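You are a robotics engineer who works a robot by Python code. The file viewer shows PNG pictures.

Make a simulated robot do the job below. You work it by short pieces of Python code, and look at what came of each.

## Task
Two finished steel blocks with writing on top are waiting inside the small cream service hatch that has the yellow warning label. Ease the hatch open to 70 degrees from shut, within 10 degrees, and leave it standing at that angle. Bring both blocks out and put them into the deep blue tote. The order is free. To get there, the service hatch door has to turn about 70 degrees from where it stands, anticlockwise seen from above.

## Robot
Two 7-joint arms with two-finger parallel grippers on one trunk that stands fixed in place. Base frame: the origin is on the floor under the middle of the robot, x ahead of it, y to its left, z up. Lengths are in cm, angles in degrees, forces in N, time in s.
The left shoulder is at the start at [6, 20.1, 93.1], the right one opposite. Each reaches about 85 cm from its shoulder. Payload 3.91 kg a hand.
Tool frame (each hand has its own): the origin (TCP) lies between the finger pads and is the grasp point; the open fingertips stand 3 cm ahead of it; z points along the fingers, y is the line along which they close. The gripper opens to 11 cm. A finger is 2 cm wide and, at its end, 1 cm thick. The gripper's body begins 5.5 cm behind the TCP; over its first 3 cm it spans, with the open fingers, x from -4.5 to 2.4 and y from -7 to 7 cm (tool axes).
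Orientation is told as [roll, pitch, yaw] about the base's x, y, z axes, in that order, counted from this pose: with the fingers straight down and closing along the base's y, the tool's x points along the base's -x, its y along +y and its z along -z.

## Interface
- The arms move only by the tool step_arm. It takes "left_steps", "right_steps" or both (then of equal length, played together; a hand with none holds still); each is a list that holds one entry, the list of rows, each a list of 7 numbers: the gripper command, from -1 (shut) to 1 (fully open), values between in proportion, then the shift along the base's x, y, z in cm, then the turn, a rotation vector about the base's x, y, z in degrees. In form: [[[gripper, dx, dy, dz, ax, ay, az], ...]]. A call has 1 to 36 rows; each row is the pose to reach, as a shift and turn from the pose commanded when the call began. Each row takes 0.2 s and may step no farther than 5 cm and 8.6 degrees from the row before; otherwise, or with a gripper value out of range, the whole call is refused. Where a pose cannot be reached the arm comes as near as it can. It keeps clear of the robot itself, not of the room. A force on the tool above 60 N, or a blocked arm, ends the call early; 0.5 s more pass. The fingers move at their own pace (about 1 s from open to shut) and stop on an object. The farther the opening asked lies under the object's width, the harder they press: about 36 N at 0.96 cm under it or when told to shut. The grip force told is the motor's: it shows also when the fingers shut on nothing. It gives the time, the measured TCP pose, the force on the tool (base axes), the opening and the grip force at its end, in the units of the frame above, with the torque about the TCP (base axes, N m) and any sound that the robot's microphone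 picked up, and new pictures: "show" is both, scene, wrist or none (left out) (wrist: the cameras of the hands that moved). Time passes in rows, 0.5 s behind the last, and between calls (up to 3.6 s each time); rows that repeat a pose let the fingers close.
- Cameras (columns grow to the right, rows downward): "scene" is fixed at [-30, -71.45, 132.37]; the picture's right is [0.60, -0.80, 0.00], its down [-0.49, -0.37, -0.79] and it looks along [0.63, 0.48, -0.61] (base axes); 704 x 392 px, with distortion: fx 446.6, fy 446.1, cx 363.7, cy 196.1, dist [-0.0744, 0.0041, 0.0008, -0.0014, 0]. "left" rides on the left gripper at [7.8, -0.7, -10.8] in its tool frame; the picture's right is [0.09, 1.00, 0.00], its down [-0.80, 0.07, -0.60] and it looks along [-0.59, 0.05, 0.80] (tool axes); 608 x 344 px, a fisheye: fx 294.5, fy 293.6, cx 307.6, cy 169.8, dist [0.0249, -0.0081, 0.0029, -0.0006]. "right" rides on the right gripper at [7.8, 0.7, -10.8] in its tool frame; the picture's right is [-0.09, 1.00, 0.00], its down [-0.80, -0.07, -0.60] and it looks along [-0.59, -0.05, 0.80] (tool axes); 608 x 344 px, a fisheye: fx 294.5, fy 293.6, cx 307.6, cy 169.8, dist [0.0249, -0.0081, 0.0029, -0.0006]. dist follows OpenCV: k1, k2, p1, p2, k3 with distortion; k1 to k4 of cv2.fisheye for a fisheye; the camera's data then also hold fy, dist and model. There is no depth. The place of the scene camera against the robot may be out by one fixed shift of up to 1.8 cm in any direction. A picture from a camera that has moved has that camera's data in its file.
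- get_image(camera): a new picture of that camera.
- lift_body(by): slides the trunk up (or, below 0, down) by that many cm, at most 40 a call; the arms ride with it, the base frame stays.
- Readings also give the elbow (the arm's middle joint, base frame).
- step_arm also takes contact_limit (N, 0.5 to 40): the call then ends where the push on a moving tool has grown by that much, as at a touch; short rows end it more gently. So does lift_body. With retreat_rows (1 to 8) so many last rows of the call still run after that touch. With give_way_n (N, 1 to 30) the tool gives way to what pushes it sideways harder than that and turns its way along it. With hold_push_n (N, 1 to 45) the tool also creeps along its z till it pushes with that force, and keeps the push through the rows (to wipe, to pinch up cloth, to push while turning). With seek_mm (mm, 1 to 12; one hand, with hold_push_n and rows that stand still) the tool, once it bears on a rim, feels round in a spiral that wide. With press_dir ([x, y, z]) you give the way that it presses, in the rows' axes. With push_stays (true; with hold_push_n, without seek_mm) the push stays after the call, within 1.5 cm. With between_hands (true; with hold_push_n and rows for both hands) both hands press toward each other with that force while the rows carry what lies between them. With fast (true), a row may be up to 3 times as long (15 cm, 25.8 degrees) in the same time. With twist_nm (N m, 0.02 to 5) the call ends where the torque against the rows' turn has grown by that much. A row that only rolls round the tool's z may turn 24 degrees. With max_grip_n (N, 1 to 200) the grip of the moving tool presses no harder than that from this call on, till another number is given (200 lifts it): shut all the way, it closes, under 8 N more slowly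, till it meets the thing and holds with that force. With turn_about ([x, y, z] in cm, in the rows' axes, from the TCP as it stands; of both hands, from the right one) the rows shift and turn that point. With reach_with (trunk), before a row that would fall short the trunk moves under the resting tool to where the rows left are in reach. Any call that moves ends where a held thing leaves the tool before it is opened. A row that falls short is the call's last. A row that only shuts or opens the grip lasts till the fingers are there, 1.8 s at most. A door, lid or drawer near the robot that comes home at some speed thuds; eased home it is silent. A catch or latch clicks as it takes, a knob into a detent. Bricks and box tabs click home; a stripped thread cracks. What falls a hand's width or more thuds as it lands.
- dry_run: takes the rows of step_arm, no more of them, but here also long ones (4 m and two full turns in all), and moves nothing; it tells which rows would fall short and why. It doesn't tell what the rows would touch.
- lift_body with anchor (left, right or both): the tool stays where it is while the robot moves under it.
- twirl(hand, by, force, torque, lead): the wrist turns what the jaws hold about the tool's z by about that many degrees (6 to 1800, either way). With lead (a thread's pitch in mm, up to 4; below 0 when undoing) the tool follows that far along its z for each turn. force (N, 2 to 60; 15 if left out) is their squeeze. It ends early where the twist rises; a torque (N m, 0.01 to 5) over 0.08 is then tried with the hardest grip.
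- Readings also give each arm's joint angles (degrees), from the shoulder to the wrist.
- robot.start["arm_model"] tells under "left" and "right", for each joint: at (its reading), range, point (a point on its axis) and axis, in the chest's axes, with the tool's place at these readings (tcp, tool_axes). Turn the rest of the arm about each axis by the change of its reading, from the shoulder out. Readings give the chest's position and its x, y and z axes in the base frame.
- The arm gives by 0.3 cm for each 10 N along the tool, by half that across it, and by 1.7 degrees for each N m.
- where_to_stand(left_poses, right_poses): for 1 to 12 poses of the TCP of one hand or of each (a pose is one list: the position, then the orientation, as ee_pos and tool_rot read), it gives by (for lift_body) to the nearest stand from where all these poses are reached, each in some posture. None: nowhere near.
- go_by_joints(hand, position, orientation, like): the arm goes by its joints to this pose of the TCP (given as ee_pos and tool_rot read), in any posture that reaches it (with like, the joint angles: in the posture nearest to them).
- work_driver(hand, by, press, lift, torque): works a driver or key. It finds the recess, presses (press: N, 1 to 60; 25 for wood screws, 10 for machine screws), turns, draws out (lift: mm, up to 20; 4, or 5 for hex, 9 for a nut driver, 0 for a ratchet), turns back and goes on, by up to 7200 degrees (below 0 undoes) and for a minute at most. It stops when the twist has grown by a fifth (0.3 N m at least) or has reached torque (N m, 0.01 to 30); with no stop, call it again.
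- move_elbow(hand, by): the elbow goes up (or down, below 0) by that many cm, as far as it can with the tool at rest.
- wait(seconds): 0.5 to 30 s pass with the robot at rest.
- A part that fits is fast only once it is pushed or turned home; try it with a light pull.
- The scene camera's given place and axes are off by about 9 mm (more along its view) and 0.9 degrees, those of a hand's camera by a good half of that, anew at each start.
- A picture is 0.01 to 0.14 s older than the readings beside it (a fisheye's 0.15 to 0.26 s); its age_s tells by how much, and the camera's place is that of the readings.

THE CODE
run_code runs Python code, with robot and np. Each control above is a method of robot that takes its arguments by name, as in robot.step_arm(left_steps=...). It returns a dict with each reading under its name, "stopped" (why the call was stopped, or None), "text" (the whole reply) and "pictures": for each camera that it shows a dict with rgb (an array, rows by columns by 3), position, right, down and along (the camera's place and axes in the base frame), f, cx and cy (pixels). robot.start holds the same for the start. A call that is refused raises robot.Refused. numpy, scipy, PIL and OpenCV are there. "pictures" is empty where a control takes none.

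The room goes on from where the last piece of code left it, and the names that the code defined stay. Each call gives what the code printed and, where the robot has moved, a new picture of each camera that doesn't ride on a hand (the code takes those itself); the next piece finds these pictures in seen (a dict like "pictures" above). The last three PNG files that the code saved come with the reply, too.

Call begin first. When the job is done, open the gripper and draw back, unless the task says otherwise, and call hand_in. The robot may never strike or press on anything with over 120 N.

Request:
begin()

```text
The code runs in /workdir/runs/start0.
time: 0.0
left_ee_pos: [44.57, -0.98, 103.24]
left_tool_rot: [-0.1, 0.2, 0.0]
left_wrist_force: [-0.2, 0.0, 0.0]
left_moment: [-0.03, 0.01, 0.01]
left_finger_gap: 10.98
left_gripper_force: 0.1
left_joint angles: [-39.0, 33.0, -1.2, 69.4, -15.1, 90.2, 39.5]
left_elbow: [20.14, 18.7, 123.91]
right_ee_pos: [40.42, -31.76, 104.48]
right_tool_rot: [0.2, 0.1, 0.0]
right_wrist_force: [0.8, -0.2, -0.9]
right_moment: [-0.01, 0.0, -0.06]
right_finger_gap: 11.01
right_gripper_force: 0.1
right_joint angles: [7.9, 5.2, 8.8, 84.3, -20.8, 90.8, 0.6]
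right_elbow: [8.9, -32.17, 124.68]
trunk travel left (down, up): [-37.5, 21.5]
chest position: [0.12, -0.1, 93.1]
chest axes: [[1.0, 0.0, -0.0016], [0.0, 1.0, 0.0008], [0.0016, -0.0008, 1.0]]
at 0 s; pictures: scene
```

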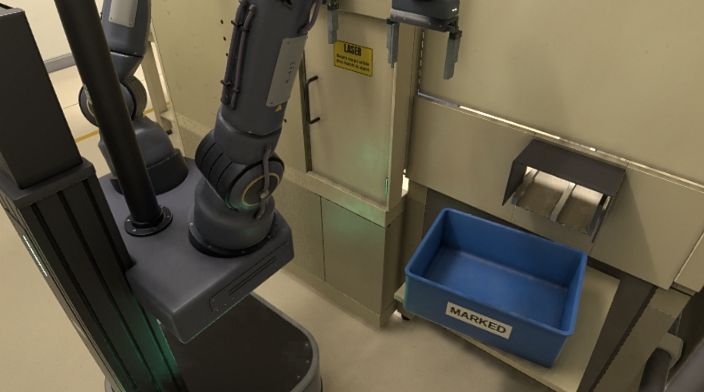

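```python
import cv2, json
from PIL import Image
print(robot.start.keys())
print(robot.start['arm_model'])
for c in ['scene','left','right']:
    r=robot.get_image(camera=c)
    p=r['pictures'][c]
    print({k:v for k,v in p.items() if k!='rgb'})
    im=Image.fromarray(p['rgb']); im=im.resize((im.width*2,im.height*2),Image.LANCZOS); im.save(c+'.png')
```

```text
dict_keys(['stopped', 'text', 'time', 'left_ee_pos', 'left_tool_rot', 'left_wrist_force', 'left_moment', 'left_finger_gap', 'left_gripper_force', 'left_joint angles', 'left_elbow', 'right_ee_pos', 'right_tool_rot', 'right_wrist_force', 'right_moment', 'right_finger_gap', 'right_gripper_force', 'right_joint angles', 'right_elbow', 'trunk travel left (down, up)', 'chest position', 'chest axes', 'pictures', 'arm_model'])
{'left': {'at': [-38.96, 32.98, -1.18, 69.36, -15.08, 90.25, 39.5], 'range': [[-129.0, 129.0], [-84.0, 118.0], [-147.0, 147.0], [2.0, 152.0], [-164.0, 164.0], [-115.0, 115.0], [-172.0, 172.0]], 'point': [[5.88, 14.68, -15.1], [5.85, 20.21, 0.02], [10.13, 19.88, 9.2], [20.11, 19.09, 30.64], [27.82, 12.74, 30.7], [44.19, -0.75, 30.84], [44.2, -0.76, 23.84]], 'axis': [[-0.0015, 0.3436, 0.9391], [0.6291, 0.7303, -0.2662], [-0.4219, 0.0332, -0.906], [0.6156, 0.7441, -0.2594], [-0.7716, 0.6361, -0.0065], [0.6361, 0.7716, 0.0007], [-0.0021, 0.0009, 1.0]], 'slides': [False, False, False, False, False, False, False], 'tcp': [44.23, -0.77, 10.34], 'tool_axes': [[-1.0, 0.0, -0.0021], [0.0, 1.0, -0.0009], [0.0021, -0.0009, -1.0]]}, 'right': {'at': [7.9, 5.18, 8.84, 84.33, -20.83, 90.8, 0.65], 'range': [[-129.0, 129.0], [-84.0, 118.0], [-147.0, 147.0], [2.0, 152.0], [-164.0, 164.0], [-115.0, 115.0], [-172.0, 172.0]], 'point': [[5.88, -14.56, -15.08], [5.85, -20.07, 0.05], [6.74, -23.64, 9.5], [8.82, -31.98, 31.54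], [18.81, -31.87, 31.7], [40.02, -31.63, 32.04], [40.03, -31.63, 25.04]], 'axis': [[0.0015, 0.3422, -0.9397], [0.1369, 0.9307, 0.3391], [0.0879, -0.3524, 0.9317], [-0.0163, 0.9347, 0.3551], [0.9998, 0.0113, 0.0161], [-0.0113, 0.9999, -0.0005], [0.0021, -0.0005, -1.0]], 'slides': [False, False, False, False, False, False, False], 'tcp': [40.06, -31.64, 11.54], 'tool_axes': [[-1.0, 0.0, -0.0021], [0.0, 1.0, -0.0005], [0.0021, -0.0005, -1.0]]}}
{'position': array([-30.  , -71.45, 132.37]), 'right': array([ 0.602 , -0.7985,  0.    ]), 'down': array([-0.4864, -0.3667, -0.7931]), 'along': array([ 0.6333,  0.4774, -0.6091]), 'f': 446.6, 'cx': 363.7, 'cy': 196.1, 'fy': 446.1, 'dist': array([-0.0744,  0.0041,  0.0008, -0.0014,  0.    ]), 'model': 'radial', 'age_s': 0.024}
{'position': array([ 36.9 ,  -1.68, 114.14]), 'right': array([-8.710e-02,  9.962e-01, -2.000e-04]), 'down': array([0.8012, 0.0701, 0.5943]), 'along': array([ 0.592 ,  0.0517, -0.8043]), 'f': 294.5, 'cx': 307.6, 'cy': 169.8, 'fy': 293.6, 'dist': array([ 0.0249, -0.0081,  0.0029, -0.0006]), 'model': 'fisheye', 'age_s': 0.184}
{'position': array([ 32.74, -31.11, 115.37]), 'right': array([8.810e-02, 9.961e-01, 1.000e-04]), 'down': array([ 0.8013, -0.0709,  0.594 ]), 'along': array([ 0.5917, -0.0522, -0.8045]), 'f': 294.5, 'cx': 307.6, 'cy': 169.8, 'fy': 293.6, 'dist': array([ 0.0249, -0.0081,  0.0029, -0.0006]), 'model': 'fisheye', 'age_s': 0.192}
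at 0 s; pictures: scene.png, left.png, right.png
```

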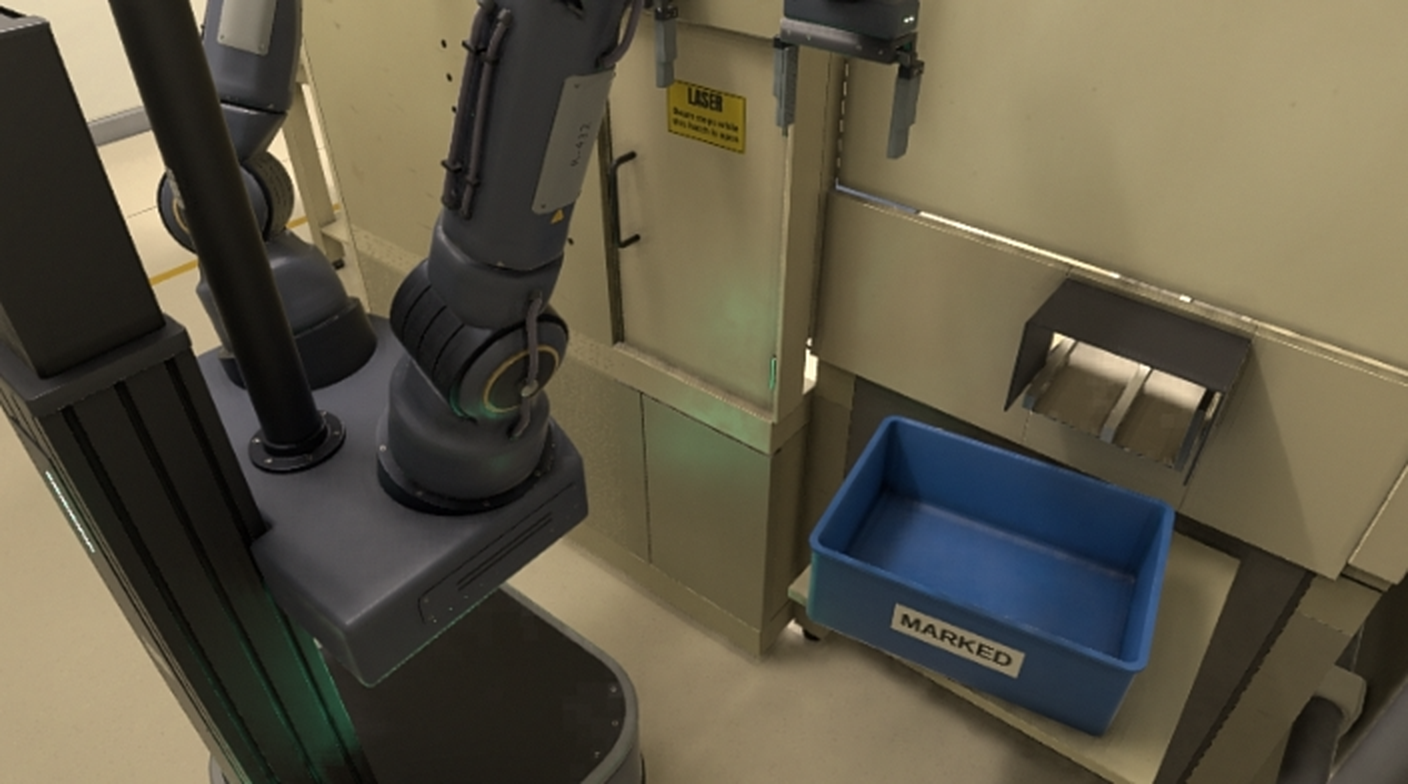

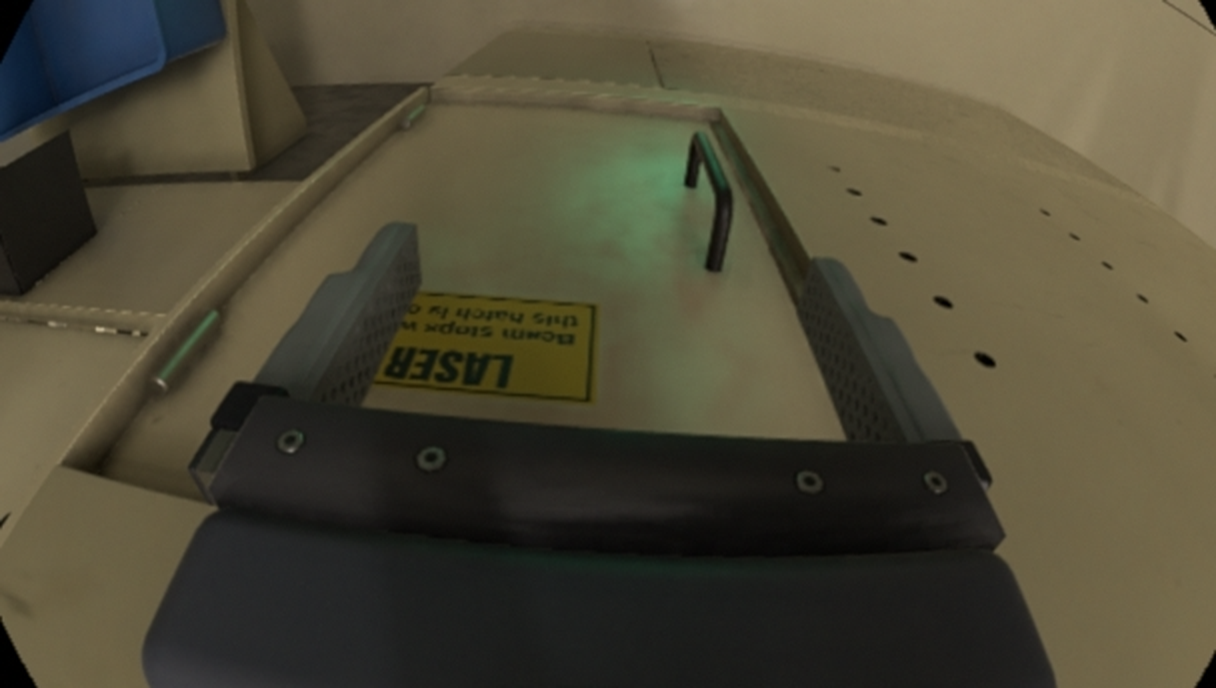

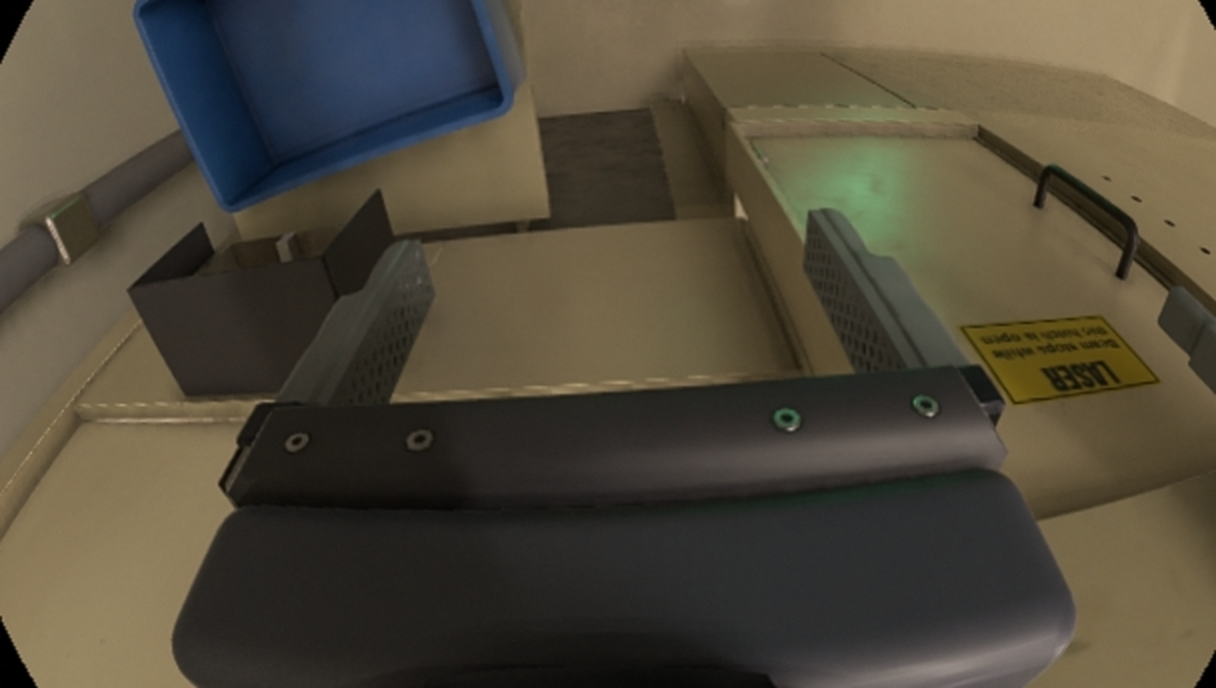

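```python
from scipy.spatial.transform import Rotation as Rot
np.set_printoptions(precision=2,suppress=True,linewidth=150)
def K(p): return np.array([[p['f'],0,p['cx']],[0,p.get('fy',p['f']),p['cy']],[0,0,1.]])
def Rc(p): return np.array([p['right'],p['down'],p['along']],float)
def ray(p,uv):
    pt=np.array([[uv]],float)
    if p['model']=='fisheye': n=cv2.fisheye.undistortPoints(pt,K(p),np.array(p['dist'],float))[0,0]
    else: n=cv2.undistortPoints(pt,K(p),np.array(p['dist'],float))[0,0]
    d=Rc(p).T@np.array([n[0],n[1],1.]); return np.array(p['position'],float),d/np.linalg.norm(d)
def proj(p,X):
    X=np.atleast_2d(np.array(X,float)); c=(X-p['position'])@Rc(p).T
    if p['model']=='fisheye':
        r=np.hypot(c[:,0],c[:,1]); th=np.arctan2(r,c[:,2]); k=p['dist']
        td=th*(1+k[0]*th**2+k[1]*th**4+k[2]*th**6+k[3]*th**8)
        return np.c_[p['f']*td*c[:,0]/r+p['cx'],p['fy']*td*c[:,1]/r+p['cy']]
    return cv2.projectPoints(c,np.zeros(3),np.zeros(3),K(p),np.array(p['dist'],float))[0][:,0]
def tri(*obs):
    A=np.zeros((3,3));b=np.zeros(3);rs=[]
    for p,uv in obs:
        o,d=ray(p,uv);M=np.eye(3)-np.outer(d,d);A+=M;b+=M@o;rs.append((o,M))
    X=np.linalg.solve(A,b);return X,np.array([np.linalg.norm(M@(X-o)) for o,M in rs])
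def hit(p,uv,axis,val):
    o,d=ray(p,uv);return o+d*(val-o[axis])/d[axis]
def shot(c,name=None,s=2):
    p=robot.get_image(camera=c)['pictures'][c]
    im=Image.fromarray(p['rgb']); im.resize((im.width*s,im.height*s),Image.LANCZOS).save((name or c)+'.png'); return p
def crop(p,box,name,s=6):
    im=Image.fromarray(p['rgb']).crop(box); im.resize((im.width*s,im.height*s),Image.BICUBIC).save(name+'.png')
S0,L0,R0=[robot.get_image(camera=c)['pictures'][c] for c in ['scene','left','right']]
h=lambda u,v:((u-.5)/2,(v-.5)/2)
F={'handle top base':[(S0,h(633,156)),(L0,h(713,267)),(R0,h(1122,275))],
'handle bot base':[(S0,h(637,238)),(L0,h(690,185)),(R0,h(1039,205))],
'handle top':[(S0,h(616,163)),(L0,h(725,195)),(R0,h(1133,228))],
'handle bot':[(S0,h(620,245)),(L0,h(698,136)),(R0,h(1049,169))],
'label BL':[(S0,h(668,131)),(L0,h(599,304)),(R0,h(1103,316))],
'label TL':[(S0,h(668,79)),(L0,h(593,402)),(R0,h(1160,381))],
'label BR':[(S0,h(744,153)),(R0,h(961,326))],
'label TR':[(S0,h(747,97)),(R0,h(1010,404))],
'frame BL':[(S0,h(613,346)),(L0,h(720,109)),(R0,h(977,125))],
'frame BR':[(S0,h(775,423)),(L0,h(428,86)),(R0,h(732,122))],
'hinge low':[(S0,h(773,372)),(L0,h(413,116)),(R0,h(759,153))],
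'tote far left':[(S0,h(890,418)),(R0,h(510,105))],
'tote far right':[(S0,h(1172,508)),(R0,h(230,210))],
'tote near right':[(S0,h(1143,670)),(R0,h(138,3))],
}
for k,v in F.items(): print(k,*tri(*v))
```

```text
handle top base [51.78  5.22 85.99] [0.46 0.39 0.22]
handle bot base [51.7   5.27 73.9 ] [0.57 0.39 0.27]
handle top [47.77  4.83 86.15] [0.41 0.06 0.46]
handle bot [47.98  5.14 74.34] [0.49 0.2  0.33]
label BL [51.71 -1.02 90.85] [0.41 0.28 0.27]
label TL [51.87 -1.11 97.39] [0.33 0.31 0.29]
label BR [ 51.33 -12.85  90.99] [0.27 0.27]
label TR [ 51.02 -13.46  97.89] [0.32 0.32]
frame BL [50.34 10.41 54.05] [0.75 0.33 0.56]
frame BR [ 50.02 -19.88  54.18] [0.51 0.17 0.4 ]
hinge low [ 50.95 -18.8   62.07] [0.68 0.42 0.3 ]
tote far left [ 42.51 -39.89  69.88] [0.42 0.42]
tote far right [ 47.69 -69.52  69.23] [0.19 0.19]
tote near right [ 25.82 -72.9   69.48] [0.05 0.05]
at 0 s; pictures: none, as the robot has not moved
```

```python
AM=robot.start['arm_model']
R0m=np.diag([-1.,1,-1])
def rpy2R(rpy): return Rot.from_euler('xyz',rpy,degrees=True).as_matrix()@R0m
def R2rpy(R): return Rot.from_matrix(R@R0m.T).as_euler('xyz',degrees=True)
def fk(hand,q,chest):
    m=AM[hand];R=np.eye(3);t=np.zeros(3);pts=[];axs=[]
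    for i in range(7):
        p=np.array(m['point'][i]);a=np.array(m['axis'][i]);a=a/np.linalg.norm(a)
        pts.append(R@p+t+chest);axs.append(R@a)
        Ri=Rot.from_rotvec(a*np.radians(q[i]-m['at'][i])).as_matrix()
        t=t+R@(p-Ri@p);R=R@Ri
    return R@np.array(m['tcp'])+t+chest,R@np.array(m['tool_axes']).T,np.array(pts),np.array(axs)
def toolR(yaw,down,flip=False):
    # fingers point to heading yaw, 'down' degrees below level; closing line level
    R=Rot.from_euler('z',yaw,degrees=True).as_matrix()@Rot.from_euler('y',-(90-down),degrees=True).as_matrix()@R0m
    if flip: R=R@np.diag([-1,-1,1.])
    return R
print(toolR(0,0),R2rpy(toolR(20,40)))
H=np.array([51,-19.]);hd=np.array([47.9,5.1])
def arc(a,p=hd):
    c,s=np.cos(np.radians(a)),np.sin(np.radians(a));return H+np.array([[c,-s],[s,c]])@(p-H)
for hand in ['right','left']:
  for down in [0,25,45]:
    for y0,k in [(0,1),(0,.6),(-20,1),(-30,.6)]:
        poses=[list(arc(a))+[80]+list(R2rpy(toolR(y0+k*a,down))) for a in [0,20,40,55,72]]
        r=robot.where_to_stand(**{hand+'_poses':poses})
        print(hand,down,y0,k,r['text'][:200])
for k,v in {'chest FR top':[(S0,h(583,455))],'chest BR top':[(S0,h(352,635))]}.items():
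    for z in [70,74,78]: print(k,z,hit(*v[0],2,z))
```

```text
[[-0.  0.  1.]
 [ 0.  1.  0.]
 [-1.  0. -0.]] [  0. -50.  20.]
solution.py:74: UserWarning: Gimbal lock detected. Setting third angle to zero since it is not possible to uniquely determine all angles.
right 0 0 1 by: 20.0
right 0 0 0.6 by: 20.0
right 0 -20 1 by: 20.0
right 0 -30 0.6 by: None
right 25 0 1 by: -20.0
right 25 0 0.6 by: None
right 25 -20 1 by: None
right 25 -30 0.6 by: None
right 45 0 1 by: -20.0
right 45 0 0.6 by: -20.0
right 45 -20 1 by: -20.0
right 45 -30 0.6 by: -20.0
left 0 0 1 by: None
left 0 0 0.6 by: None
left 0 -20 1 by: None
left 0 -30 0.6 by: None
left 25 0 1 by: 0.0
left 25 0 0.6 by: None
left 25 -20 1 by: None
left 25 -30 0.6 by: -30.0
left 45 0 1 by: 0.0
left 45 0 0.6 by: 0.0
left 45 -20 1 by: 0.0
left 45 -30 0.6 by: -20.0
chest FR top 70 [ 17.07 -16.88  70.  ]
chest FR top 74 [ 14.05 -20.38  74.  ]
chest FR top 78 [ 11.03 -23.88  78.  ]
chest BR top 70 [-11.82 -17.39  70.  ]
chest BR top 74 [-12.99 -20.85  74.  ]
chest BR top 78 [-14.15 -24.32  78.  ]
at 0 s; pictures: scene
```

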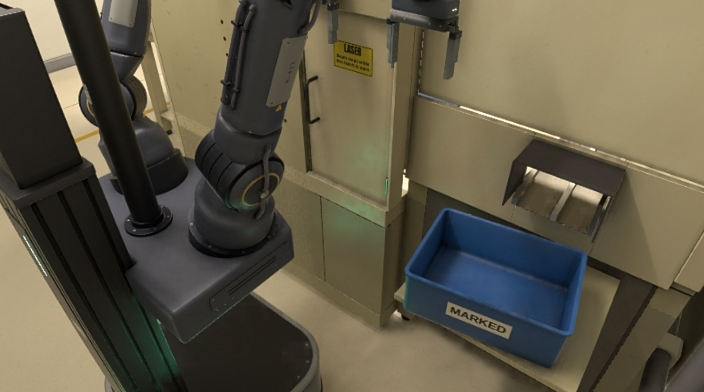

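```python
import warnings; warnings.filterwarnings('ignore')
from scipy.optimize import least_squares
def ik(hand,pos,R,chest,q0,w=0.002):
    rg=np.array(AM[hand]['range']);q0=np.clip(q0,rg[:,0]+1,rg[:,1]-1)
    def f(q):
        p,Rr,_,_=fk(hand,q,chest)
        return np.r_[p-pos,30*Rot.from_matrix(Rr@R.T).as_rotvec(),w*(q-q0)]
    s=least_squares(f,q0,bounds=(rg[:,0],rg[:,1]),max_nfev=60)
    return s.x,np.linalg.norm(s.fun[:6])
st=robot.start
def chestpos(dz=0): return np.array([0.2,-0.1,93.1+dz])
print(fk('right',st['right_joint angles'],chestpos())[0],st['right_ee_pos'])
for dz,down,y0,k in [(0,45,10,.8),(-10,45,10,.8),(10,45,10,.8),(20,45,10,.8),(0,30,10,.7),(20,30,10,.7),(20,0,0,1),(0,55,10,.8),(-20,45,0,1)]:
    q=np.array(st['right_joint angles']);print('---',dz,down,y0,k)
    for a in [0,20,40,55,72]:
        q,e=ik('right',np.r_[arc(a),80],toolR(y0+k*a,down),chestpos(dz),q)
        P=fk('right',q,chestpos(dz))[2]
        print(a,round(e,2),q.round(),'el',P[3].round(),'wr',P[5].round())
r=robot.dry_run(right_steps=[[[1,-5,0,0,0,0,0],[1,-10,20,-15,0,-45,10]]]);print(r)
```

```text
[ 40.27 -31.75 104.64] [40.42, -31.76, 104.48]
--- 0 45 10 0.8
0 0.0 [-74.  60. -45. 113.  16.  -6.  20.] el [ 14.   0. 119.] wr [34.  3. 94.]
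20 0.0 [-70.  46. -38. 132.   1. -22.  15.] el [ 14.  -6. 123.] wr [27. -4. 94.]
40 0.0 [-59.  34. -36. 148. -23. -34.   9.] el [ 16. -14. 125.] wr [ 22. -12.  94.]
55 0.79 [-38.  23. -37. 152. -58. -33.   8.] el [ 16. -23. 125.] wr [ 22. -19.  95.]
72 0.0 [ -27.   18.  -55.  149. -106.  -44.   17.] el [ 15. -27. 125.] wr [ 22. -28.  94.]
--- -10 45 10 0.8
0 0.0 [-22.  37.  26. 110. -92.  48.  96.] el [ 25. -22. 111.] wr [34.  3. 94.]
20 0.0 [-17.  23.  30. 128. -96.  34.  94.] el [ 19. -27. 114.] wr [27. -4. 94.]
40 0.0 [ -9.   4.  27. 142. -86.  10.  70.] el [  9. -31. 115.] wr [ 22. -12.  94.]
55 0.0 [  13.  -11.   27.  147. -131.  -20.   93.] el [ -0. -30. 115.] wr [ 21. -19.  94.]
72 0.0 [  21.  -15.    8.  143. -142.  -47.   70.] el [ -2. -28. 115.] wr [ 22. -28.  94.]
--- 10 45 10 0.8
0 0.0 [-59.  70. -29. 111.  32. -24.   3.] el [ 22.   1. 124.] wr [34.  3. 94.]
20 0.0 [-53.  63. -22. 129.  10. -42.   5.] el [ 24.  -3. 126.] wr [27. -4. 94.]
40 0.0 [-42.  63. -24. 144. -15. -60.   0.] el [ 28.  -7. 125.] wr [ 22. -12.  94.]
55 0.0 [-29.  63. -35. 150. -42. -70. -10.] el [ 33. -12. 122.] wr [ 21. -19.  94.]
72 0.0 [-15.  61. -52. 146. -76. -73. -16.] el [ 35. -18. 121.] wr [ 22. -28.  94.]
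--- 20 45 10 0.8
0 0.0 [-46.  83. -18. 103.  33. -37.  -2.] el [ 29.   1. 125.] wr [34.  3. 94.]
20 0.0 [-42.  82. -15. 120.  11. -54.   2.] el [ 31.  -1. 125.] wr [27. -4. 94.]
40 0.0 [-35.  86. -22. 133. -12. -73.  -1.] el [ 34.  -3. 122.] wr [ 22. -12.  94.]
55 0.0 [-28.  92. -34. 137. -32. -86.  -7.] el [ 36.  -5. 118.] wr [ 21. -19.  94.]
72 0.0 [-18.  96. -52. 134. -57. -96. -15.] el [ 38.  -9. 113.] wr [ 22. -28.  94.]
--- 0 30 10 0.7
0 0.0 [-59.  56. -23. 119.  42. -40. -12.] el [ 20.  -4. 119.] wr [30.  2. 90.]
20 0.0 [-55.  49. -18. 138.  20. -53.  -5.] el [ 21.  -8. 121.] wr [24. -5. 90.]
40 0.9 [-43.  45. -21. 152. -10. -65.  -5.] el [ 24. -13. 121.] wr [ 20. -13.  90.]
55 3.39 [-12.  35. -24. 152. -54. -59.  -9.] el [ 25. -26. 120.] wr [ 21. -22.  90.]
72 0.0 [  2.  27. -42. 152. -95. -61.  -6.] el [ 21. -31. 121.] wr [ 18. -30.  90.]
--- 20 30 10 0.7
0 0.0 [-39.  89. -10. 104.  31. -63.  -6.] el [ 32.  -0. 121.] wr [30.  2. 90.]
20 0.0 [-39.  91. -12. 120.  14. -78.   1.] el [ 32.   0. 120.] wr [24. -5. 90.]
40 0.0 [-37. 100. -22. 131.  -4. -98.   5.] el [ 33.   0. 115.] wr [ 19. -13.  90.]
55 0.0 [ -32.  110.  -37.  134.  -19. -115.    4.] el [ 33.  -1. 108.] wr [ 18. -21.  90.]
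72 0.0 [  -8.  105.  -51.  130.  -55. -115.  -19.] el [ 38. -13. 107.] wr [ 18. -30.  90.]
--- 20 0 0 1
0 0.0 [-36. 107.  -4.  88.  37. -99.  -8.] el [ 32.   1. 111.] wr [27.  5. 80.]
20 0.0 [ -38.  111.  -12.  105.   23. -113.    6.] el [ 31.   2. 109.] wr [21. -4. 80.]
40 4.99 [ -55.  118.  -26.  118.   25. -115.   29.] el [ 23.   8. 107.] wr [ 19. -12.  83.]
55 0.0 [  10.  104.  -27.  114.  -68. -115.  -34.] el [ 38. -23. 103.] wr [ 18. -25.  80.]
72 0.0 [  14.  101.  -42.  107.  -89. -115.  -30.] el [ 38. -26. 105.] wr [ 21. -34.  80.]
--- 0 55 10 0.8
0 0.0 [-67.  55. -40. 108.  -7.   8.  37.] el [ 17.  -3. 120.] wr [36.  3. 97.]
20 0.0 [-69.  43. -37. 126. -16.  -5.  29.] el [ 14.  -8. 124.] wr [29. -3. 97.]
40 0.0 [-61.  30. -36. 142. -32. -14.  20.] el [ 14. -16. 126.] wr [ 24. -10.  97.]
55 0.0 [-45.  18. -34. 150. -64. -16.  22.] el [ 14. -24. 126.] wr [ 23. -17.  97.]
72 0.0 [ -42.   12.  -59.  149. -118.  -30.   39.] el [ 11. -27. 126.] wr [ 23. -25.  97.]
--- -20 45 0 1
0 0.0 [-36.  29.  17.  97. -69.  58.  83.] el [ 19. -21. 104.] wr [33.  5. 94.]
20 0.0 [-32.  12.  21. 116. -62.  42.  68.] el [ 12. -28. 105.] wr [26. -2. 94.]
40 0.0 [-40.  -8.   3. 129. -28.  29.  18.] el [  2. -34. 104.] wr [ 22. -12.  94.]
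55 0.0 [-57. -23. -21. 133. -11.  38. -18.] el [ -1. -41.  99.] wr [ 21. -20.  94.]
72 0.0 [-66. -37. -39. 129. -10.  59. -43.] el [ -2. -47.  92.] wr [ 23. -28.  94.]
{'stopped': None, 'text': 'every row is in reach', 'every row is in reach': '', 'pictures': {}}
at 0 s; pictures: scene
```

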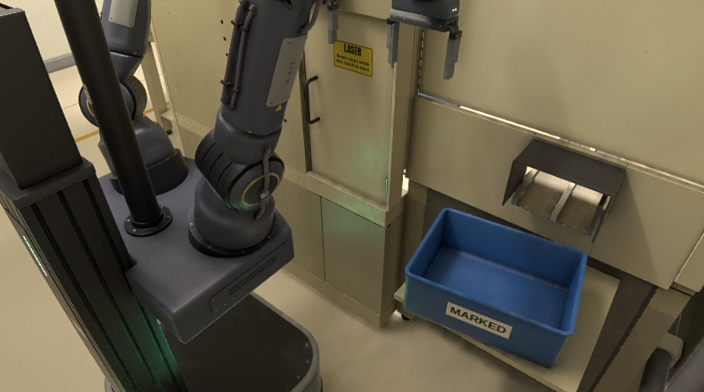

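```python
state=dict(robot.start); grip={'left':1.,'right':1.}
def upd(r):
    for k,v in r.items():
        if k not in('pictures','text'): state[k]=v
    return r
def pose(hand): return np.array(state[hand+'_ee_pos'],float),rpy2R(state[hand+'_tool_rot'])
def mkrows(hand,wps,g=None,sp=3.0,sa=6.0):
    p0,Ra=pose(hand);rows=[];pp,Rp=p0,Ra
    g=grip[hand] if g is None else g
    for p,R in wps:
        p=pp if p is None else np.array(p,float);R=Rp if R is None else R
        rv=Rot.from_matrix(R@Rp.T).as_rotvec()
        n=max(1,int(np.ceil(max(np.linalg.norm(p-pp)/sp,np.degrees(np.linalg.norm(rv))/sa))))
        for i in range(1,n+1):
            Ri=Rot.from_rotvec(rv*i/n).as_matrix()@Rp
            rows.append([float(g)]+[float(x) for x in pp+(p-pp)*i/n-p0]+[float(x) for x in Rot.from_matrix(Ri@Ra.T).as_rotvec(degrees=True)])
        pp,Rp=p,R
    return rows
def rep(hand,r=None):
    s=state
    print(hand,'t',s['time'],'pos',s[hand+'_ee_pos'],'rot',s[hand+'_tool_rot'],'F',s[hand+'_wrist_force'],'M',s[hand+'_moment'],'gap',s[hand+'_finger_gap'],'gf',s[hand+'_gripper_force'],'\n   q',s[hand+'_joint angles'],'el',s[hand+'_elbow'],'chest',s['chest position'])
    if r is not None:
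        if r['stopped']: print('   STOPPED',r['stopped'])
        ex=[l for l in r['text'].split('\n') if not l.startswith(('left_','right_','time','trunk travel','chest'))]
        if ex: print('   ',ex)
def dry(hand,wps,**kw):
    rows=mkrows(hand,wps,**kw)
    if len(rows)>36: rows=[rows[int(i)] for i in np.linspace(0,len(rows)-1,36)]
    t=robot.dry_run(**{hand+'_steps':[rows]})['text'];print('dry',hand,len(rows),t);return t.startswith('every row')
def move(hand,wps,g=None,sp=3.0,sa=6.0,check=True,**kw):
    rows=mkrows(hand,wps,g,sp,sa);assert len(rows)<=36,len(rows)
    if check:
        t=robot.dry_run(**{hand+'_steps':[rows]})['text']
        if not t.startswith('every row'): print('NOT MOVED',t); raise RuntimeError('dry')
    if g is not None: grip[hand]=g
    r=upd(robot.step_arm(**{hand+'_steps':[rows]},**kw));rep(hand,r);return r
dry('left',[([34,15,106],None),([27,32,112],toolR(-35,60))])
dry('left',[([34,15,106],None),([30,35,110],toolR(-35,60))])
dry('left',[([34,15,106],None),([32,35,112],toolR(-35,70))])
```

```text
dry left 15 every row is in reach
dry left 15 every row is in reach
dry left 14 every row is in reach
at 0 s; pictures: scene
```

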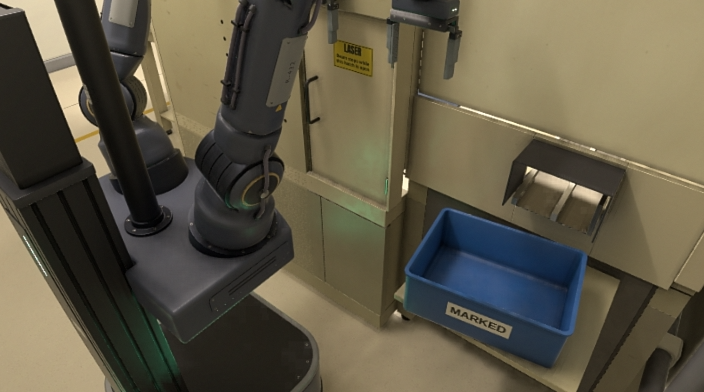

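```python
move('left',[([40,2,104],None),([34,15,106],None),([30,33,110],toolR(-35,60))],sp=2.5)
L1=shot('left')
```

```text
left t 4.5 pos [29.98, 33.14, 109.91] rot [0.3, -30.1, -34.9] F [-0.1, -0.5, 0.3] M [-0.02, -0.04, 0.01] gap 10.98 gf 0.1 
   q [-35.6, -30.4, -26.2, 98.9, -18.7, 84.3, -31.6] el [-7.81, 39.82, 117.0] chest [-0.0, 0.09, 93.06]
    ["left joints allow a turn about the tool's z of: [180.0, -280.0]"]
at 4 s; pictures: scene, left.png
```

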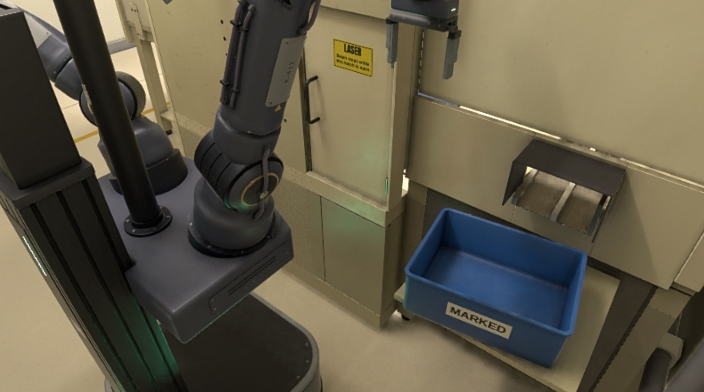

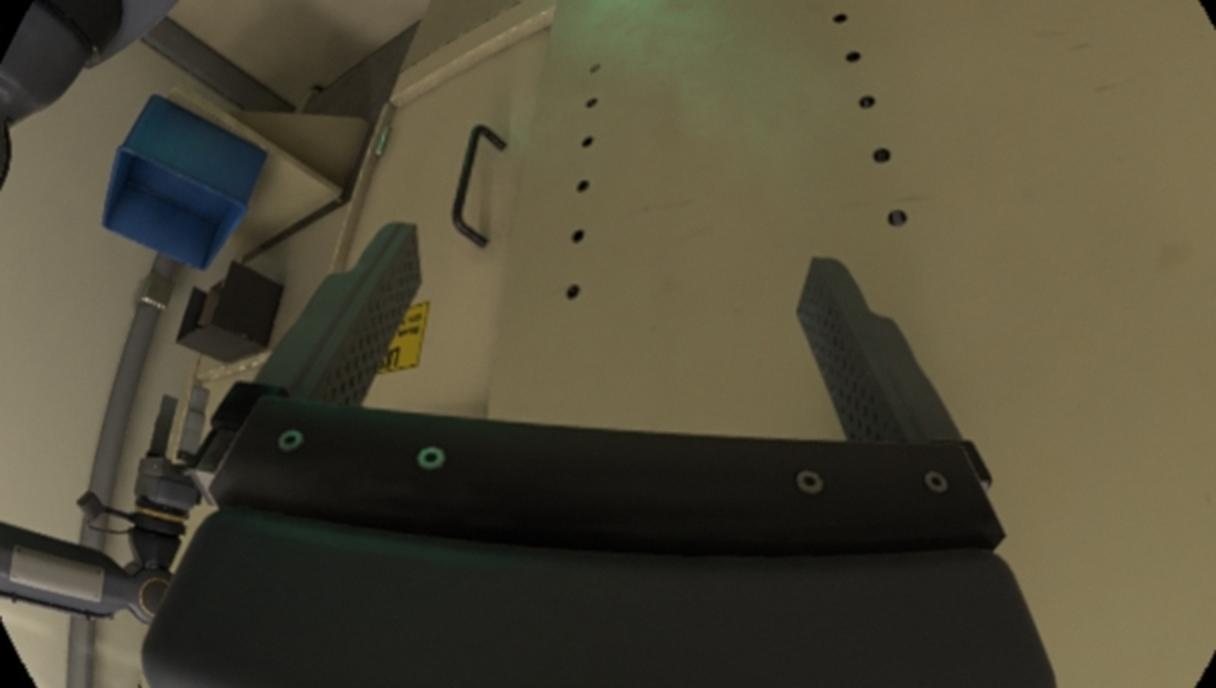

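```python
print('pipe',*tri((S0,h(1330,705)),(R0,h(68,228)),(L1,h(155,290))))
print('handle tb',*tri((L0,h(713,267)),(R0,h(1122,275)),(L1,h(483,243))))
print('handle bb',*tri((L0,h(690,185)),(R0,h(1039,205)),(L1,h(502,146))))
r=upd(robot.lift_body(by=-20));rep('right',r);rep('left')
dry('right',[([38,-15,85],toolR(0,70)),([39,4,86],toolR(5,45))])
```

```text
pipe [ 42.25 -90.57  68.35] [7.13 4.27 3.07]
handle tb [51.79  4.78 86.41] [0.18 0.36 0.22]
handle bb [51.79  4.83 74.34] [0.17 0.33 0.22]
right t 7.5 pos [40.46, -31.81, 84.5] rot [0.1, 0.1, 0.0] F [0.6, -0.1, 0.3] M [0.04, 0.04, 0.03] gap 11.01 gf 0.0 
   q [8.2, 5.3, 9.1, 84.5, -20.8, 90.6, 0.6] el [9.03, -32.26, 104.85] chest [0.01, 0.05, 73.3]
left t 7.5 pos [29.9, 33.0, 90.01] rot [0.3, -30.1, -34.9] F [-0.7, -0.2, 0.0] M [0.01, 0.0, -0.02] gap 10.98 gf 0.0 
   q [-36.1, -30.7, -26.4, 99.1, -19.0, 84.3, -31.3] el [-8.18, 39.41, 97.35] chest [0.01, 0.05, 73.3]
dry right 13 every row is in reach
at 8 s; pictures: scene
```

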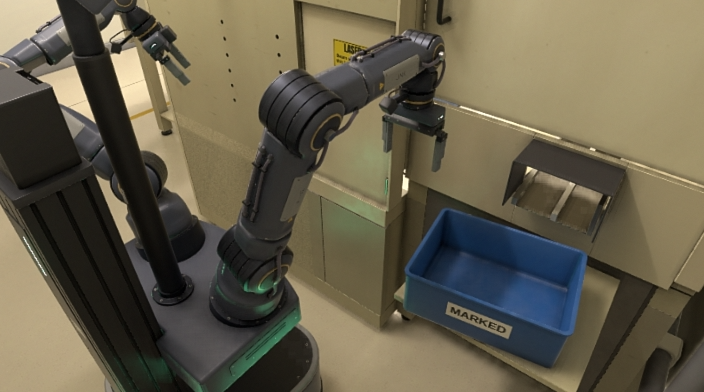

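```python
move('right',[([37,-15,85],toolR(0,70)),([39,4.3,86],toolR(5,45))],sp=2.5)
R1=shot('right');L2=shot('left')
```

```text
right t 11.7 pos [38.82, 4.41, 86.12] rot [-0.2, -45.2, 5.1] F [0.5, 0.0, -0.2] M [-0.02, -0.03, -0.01] gap 11.01 gf 0.0 
   q [-30.0, 17.9, 36.2, 103.7, -63.7, 68.1, 80.2] el [15.06, -26.21, 105.3] chest [0.01, 0.1, 73.29]
    ["right joints allow a turn about the tool's z of: [90.0, -250.0]"]
at 12 s; pictures: scene, right.png, left.png
```

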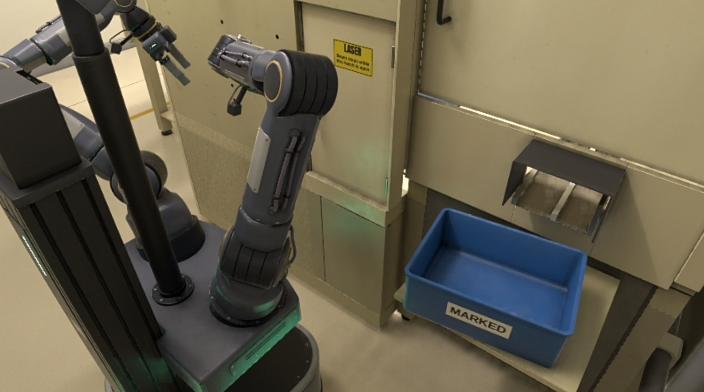

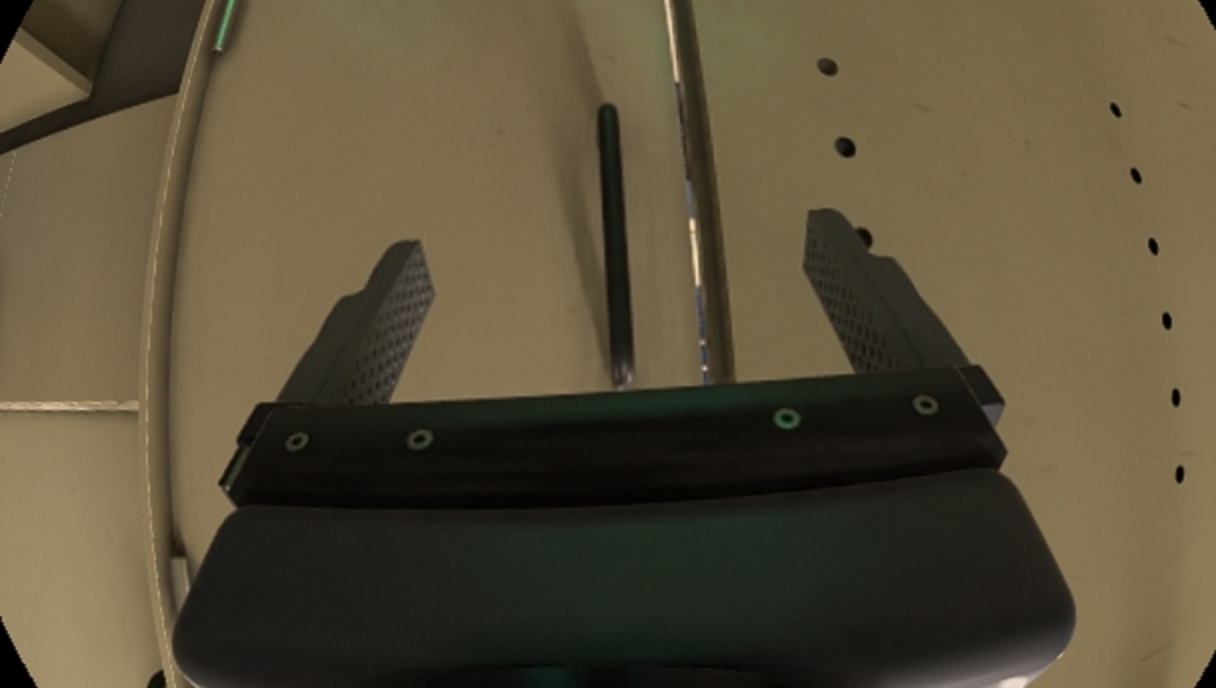

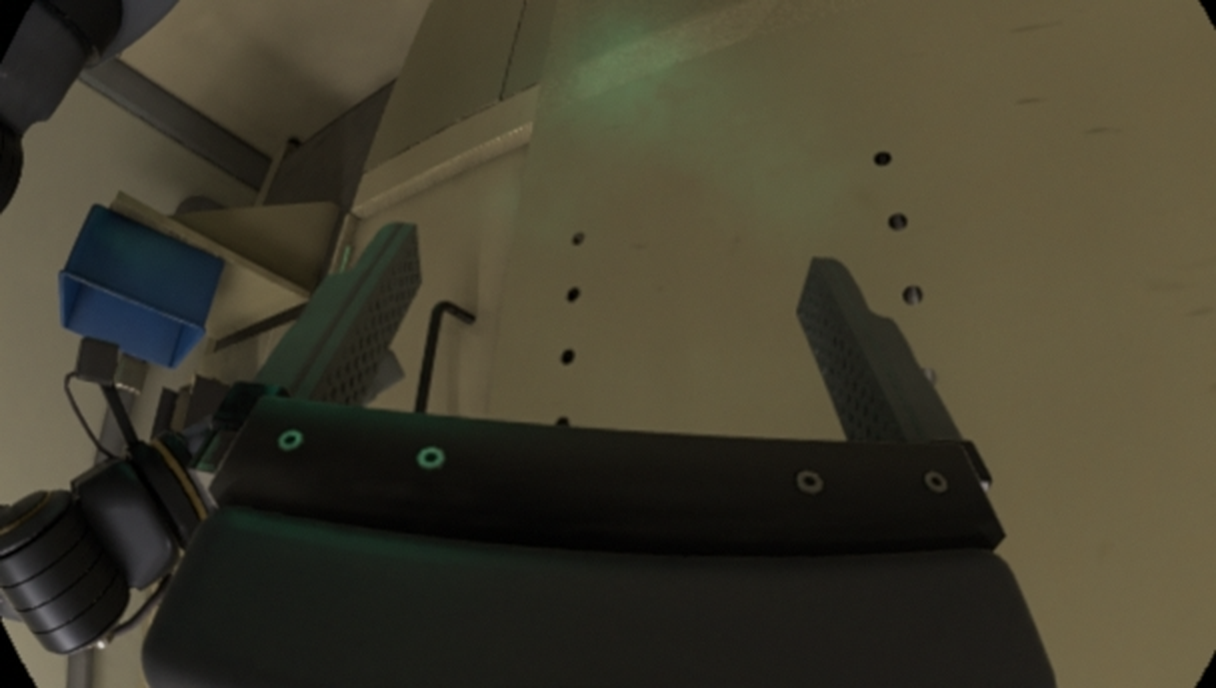

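```python
print('bb',*tri((L0,h(690,185)),(R0,h(1039,205)),(L1,h(502,146)),(L2,h(471,319))))
print('bcorner',*tri((L0,h(698,137)),(R0,h(1049,170)),(L1,h(478,130)),(L2,h(441,307)),(R1,h(608,111))))
print('tcorner',*tri((L0,h(725,197)),(R0,h(1133,228)),(L1,h(457,220)),(R1,h(622,370))))
print('hinge low top',*tri((L0,h(405,127)),(R0,h(766,162)),(L1,h(378,154)),(R1,h(219,49))))
print('hinge up bottom',*tri((L0,h(215,315)),(R1,h(179,557))))
crop(L0,(60,140,140,210),'a',8);crop(R1,(70,0,150,60),'b',8);crop(seen['scene'],(370,20,420,220),'c',5)
```

```text
bb [51.83  4.86 74.35] [0.13 0.37 0.2  0.15]
bcorner [48.22  4.79 74.77] [0.21 0.37 0.3  0.2  0.05]
tcorner [48.02  4.78 85.99] [0.18 0.34 0.31 0.04]
hinge low top [ 51.41 -18.94  64.74] [0.19 0.32 0.09 0.13]
hinge up bottom [ 51.53 -19.    94.64] [0.18 0.18]
at 12 s; pictures: a.png, b.png, c.png
```

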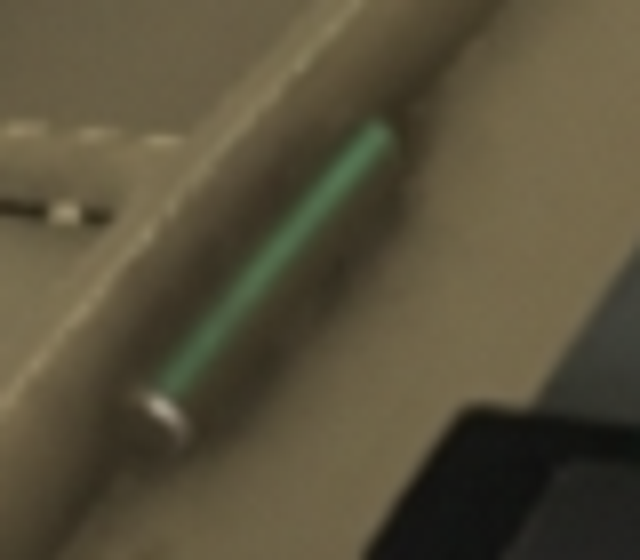

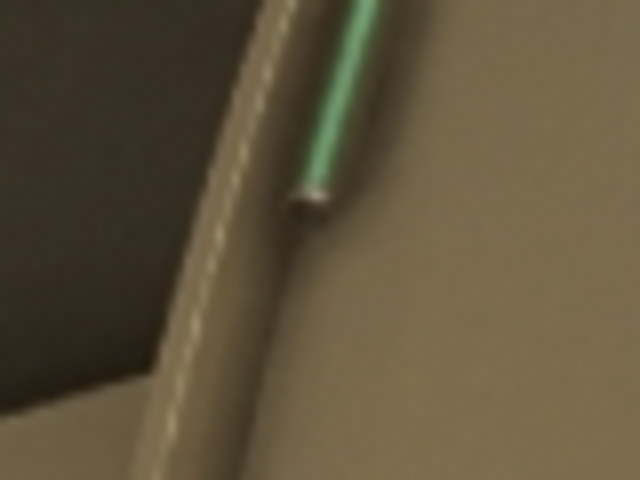

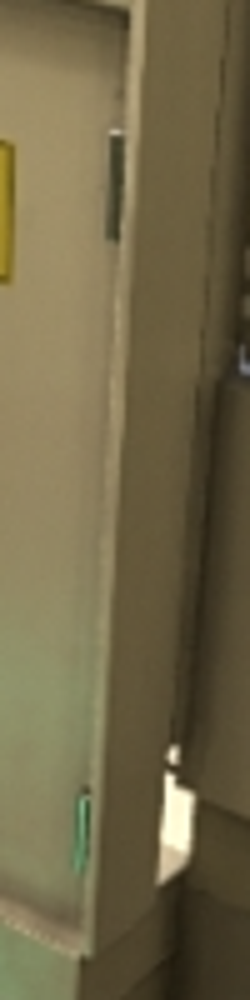

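```python
H=np.array([51.5,-19.]);hd=np.array([47.8,4.8])
move('right',[([42,4.4,86.5],toolR(3,45))],g=-0.15,sp=1.0)
move('right',[([47.7,4.8,82.4],toolR(3,45))],sp=1.0,contact_limit=8)
R2=shot('right');L3=shot('left')
```

```text
right t 13.5 pos [41.94, 4.46, 86.35] rot [0.0, -44.9, 3.0] F [0.6, -0.1, -0.6] M [0.01, 0.03, -0.02] gap 4.7 gf 0.0 
   q [-29.1, 21.2, 34.2, 99.0, -65.0, 68.2, 78.5] el [16.65, -25.37, 105.23] chest [0.01, 0.1, 73.29]
    ["right joints allow a turn about the tool's z of: [90.0, -250.0]"]
right t 16.7 pos [47.78, 4.74, 82.35] rot [0.0, -44.8, 2.9] F [-0.5, -0.3, -0.4] M [0.01, 0.0, 0.0] gap 4.7 gf 0.1 
   q [-25.3, 28.4, 31.4, 96.1, -71.0, 62.3, 78.5] el [20.56, -23.5, 103.44] chest [0.06, 0.05, 73.08]
    ["right joints allow a turn about the tool's z of: [90.0, -250.0]"]
at 17 s; pictures: scene, right.png, left.png
```

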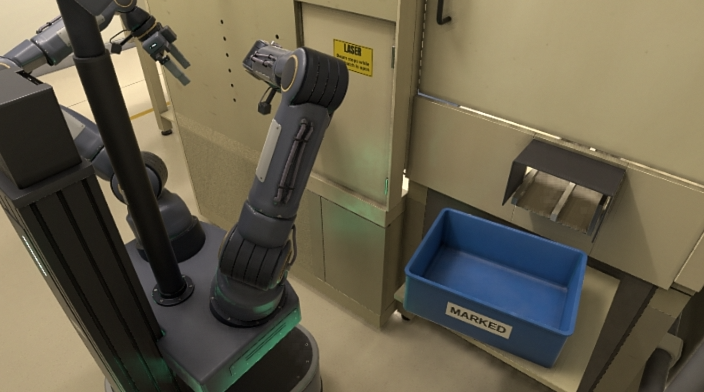

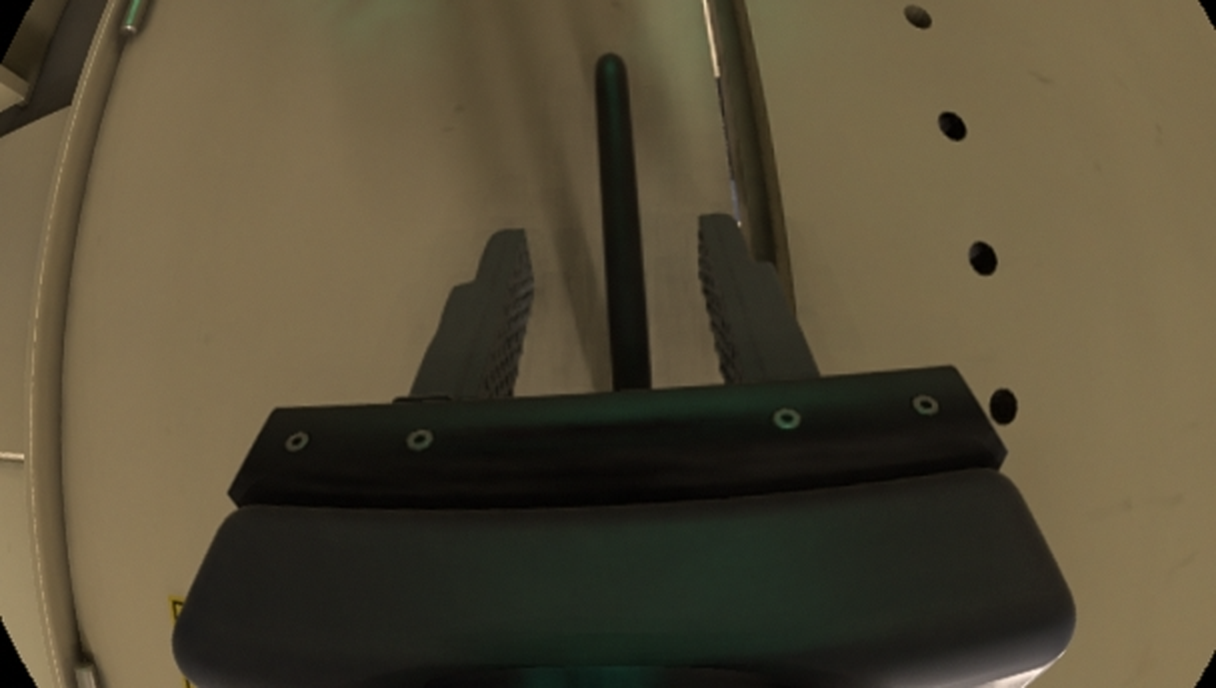

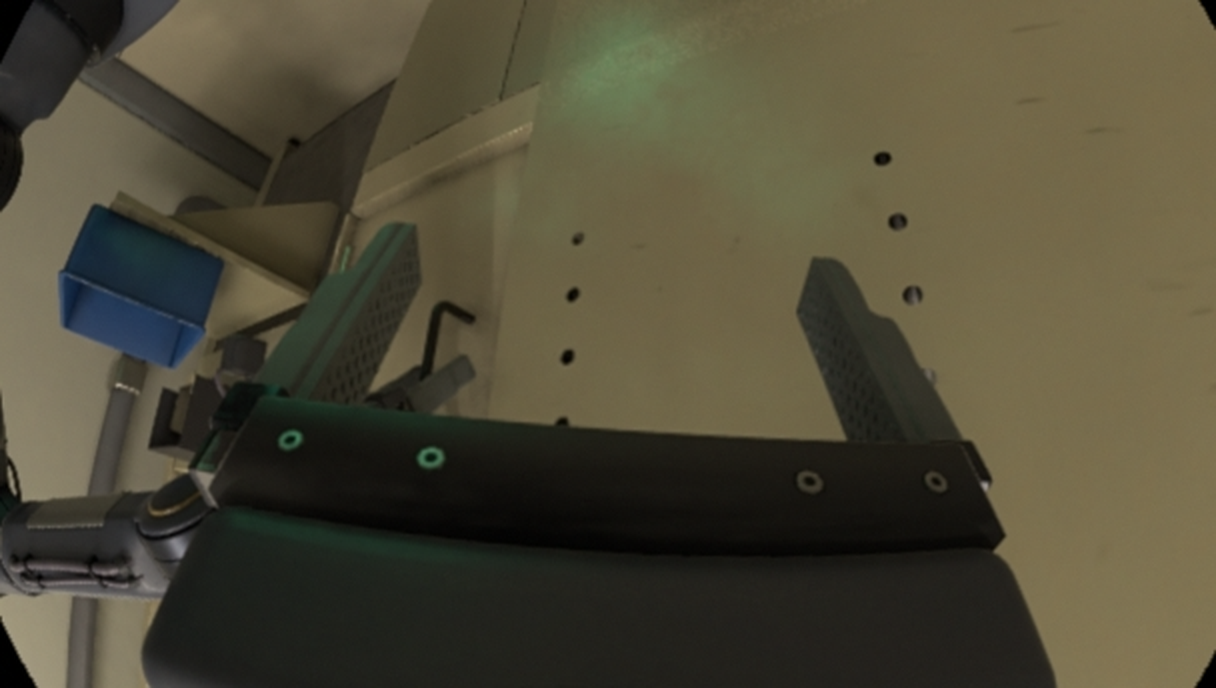

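```python
hd=np.array([47.75,4.8]);zh=82.35
def arcw(a0,a1,st=2.0):
    n=int(np.ceil(abs(a1-a0)/st));return [(np.r_[arc(a,hd),zh],toolR(3+a,45)) for a in np.linspace(a0,a1,n+1)[1:]]
ok=dry('right',arcw(0,74,3))
def setgrip(hand,g,n=2,**kw):
    grip[hand]=g;r=upd(robot.step_arm(**{hand+'_steps':[[[g,0,0,0,0,0,0]]*n]},**kw));rep(hand,r);return r
if ok:
    setgrip('right',-1)
    move('right',arcw(0,8,0.8),contact_limit=35)
    R3=shot('right')
```

```text
dry right 25 every row is in reach
right t 18.1 pos [47.78, 5.11, 82.37] rot [0.2, -45.0, 3.1] F [0.7, 8.5, -0.8] M [-0.08, -0.03, -0.02] gap 0.99 gf 35.7 
   q [-25.5, 28.5, 31.4, 96.3, -71.3, 62.0, 78.9] el [20.29, -23.79, 103.19] chest [0.06, 0.1, 73.08]
    ["right joints allow a turn about the tool's z of: [90.0, -250.0]"]
right t 20.5 pos [44.17, 4.33, 82.45] rot [0.2, -45.2, 11.2] F [-2.6, 11.9, -0.1] M [-0.14, 0.07, 0.04] gap 0.99 gf 35.5 
   q [-22.3, 21.6, 34.3, 104.4, -68.0, 55.4, 73.9] el [17.55, -26.38, 104.33] chest [-0.02, 0.13, 73.12]
    ["right joints allow a turn about the tool's z of: [100.0, -250.0]"]
at 20 s; pictures: scene, right.png
```

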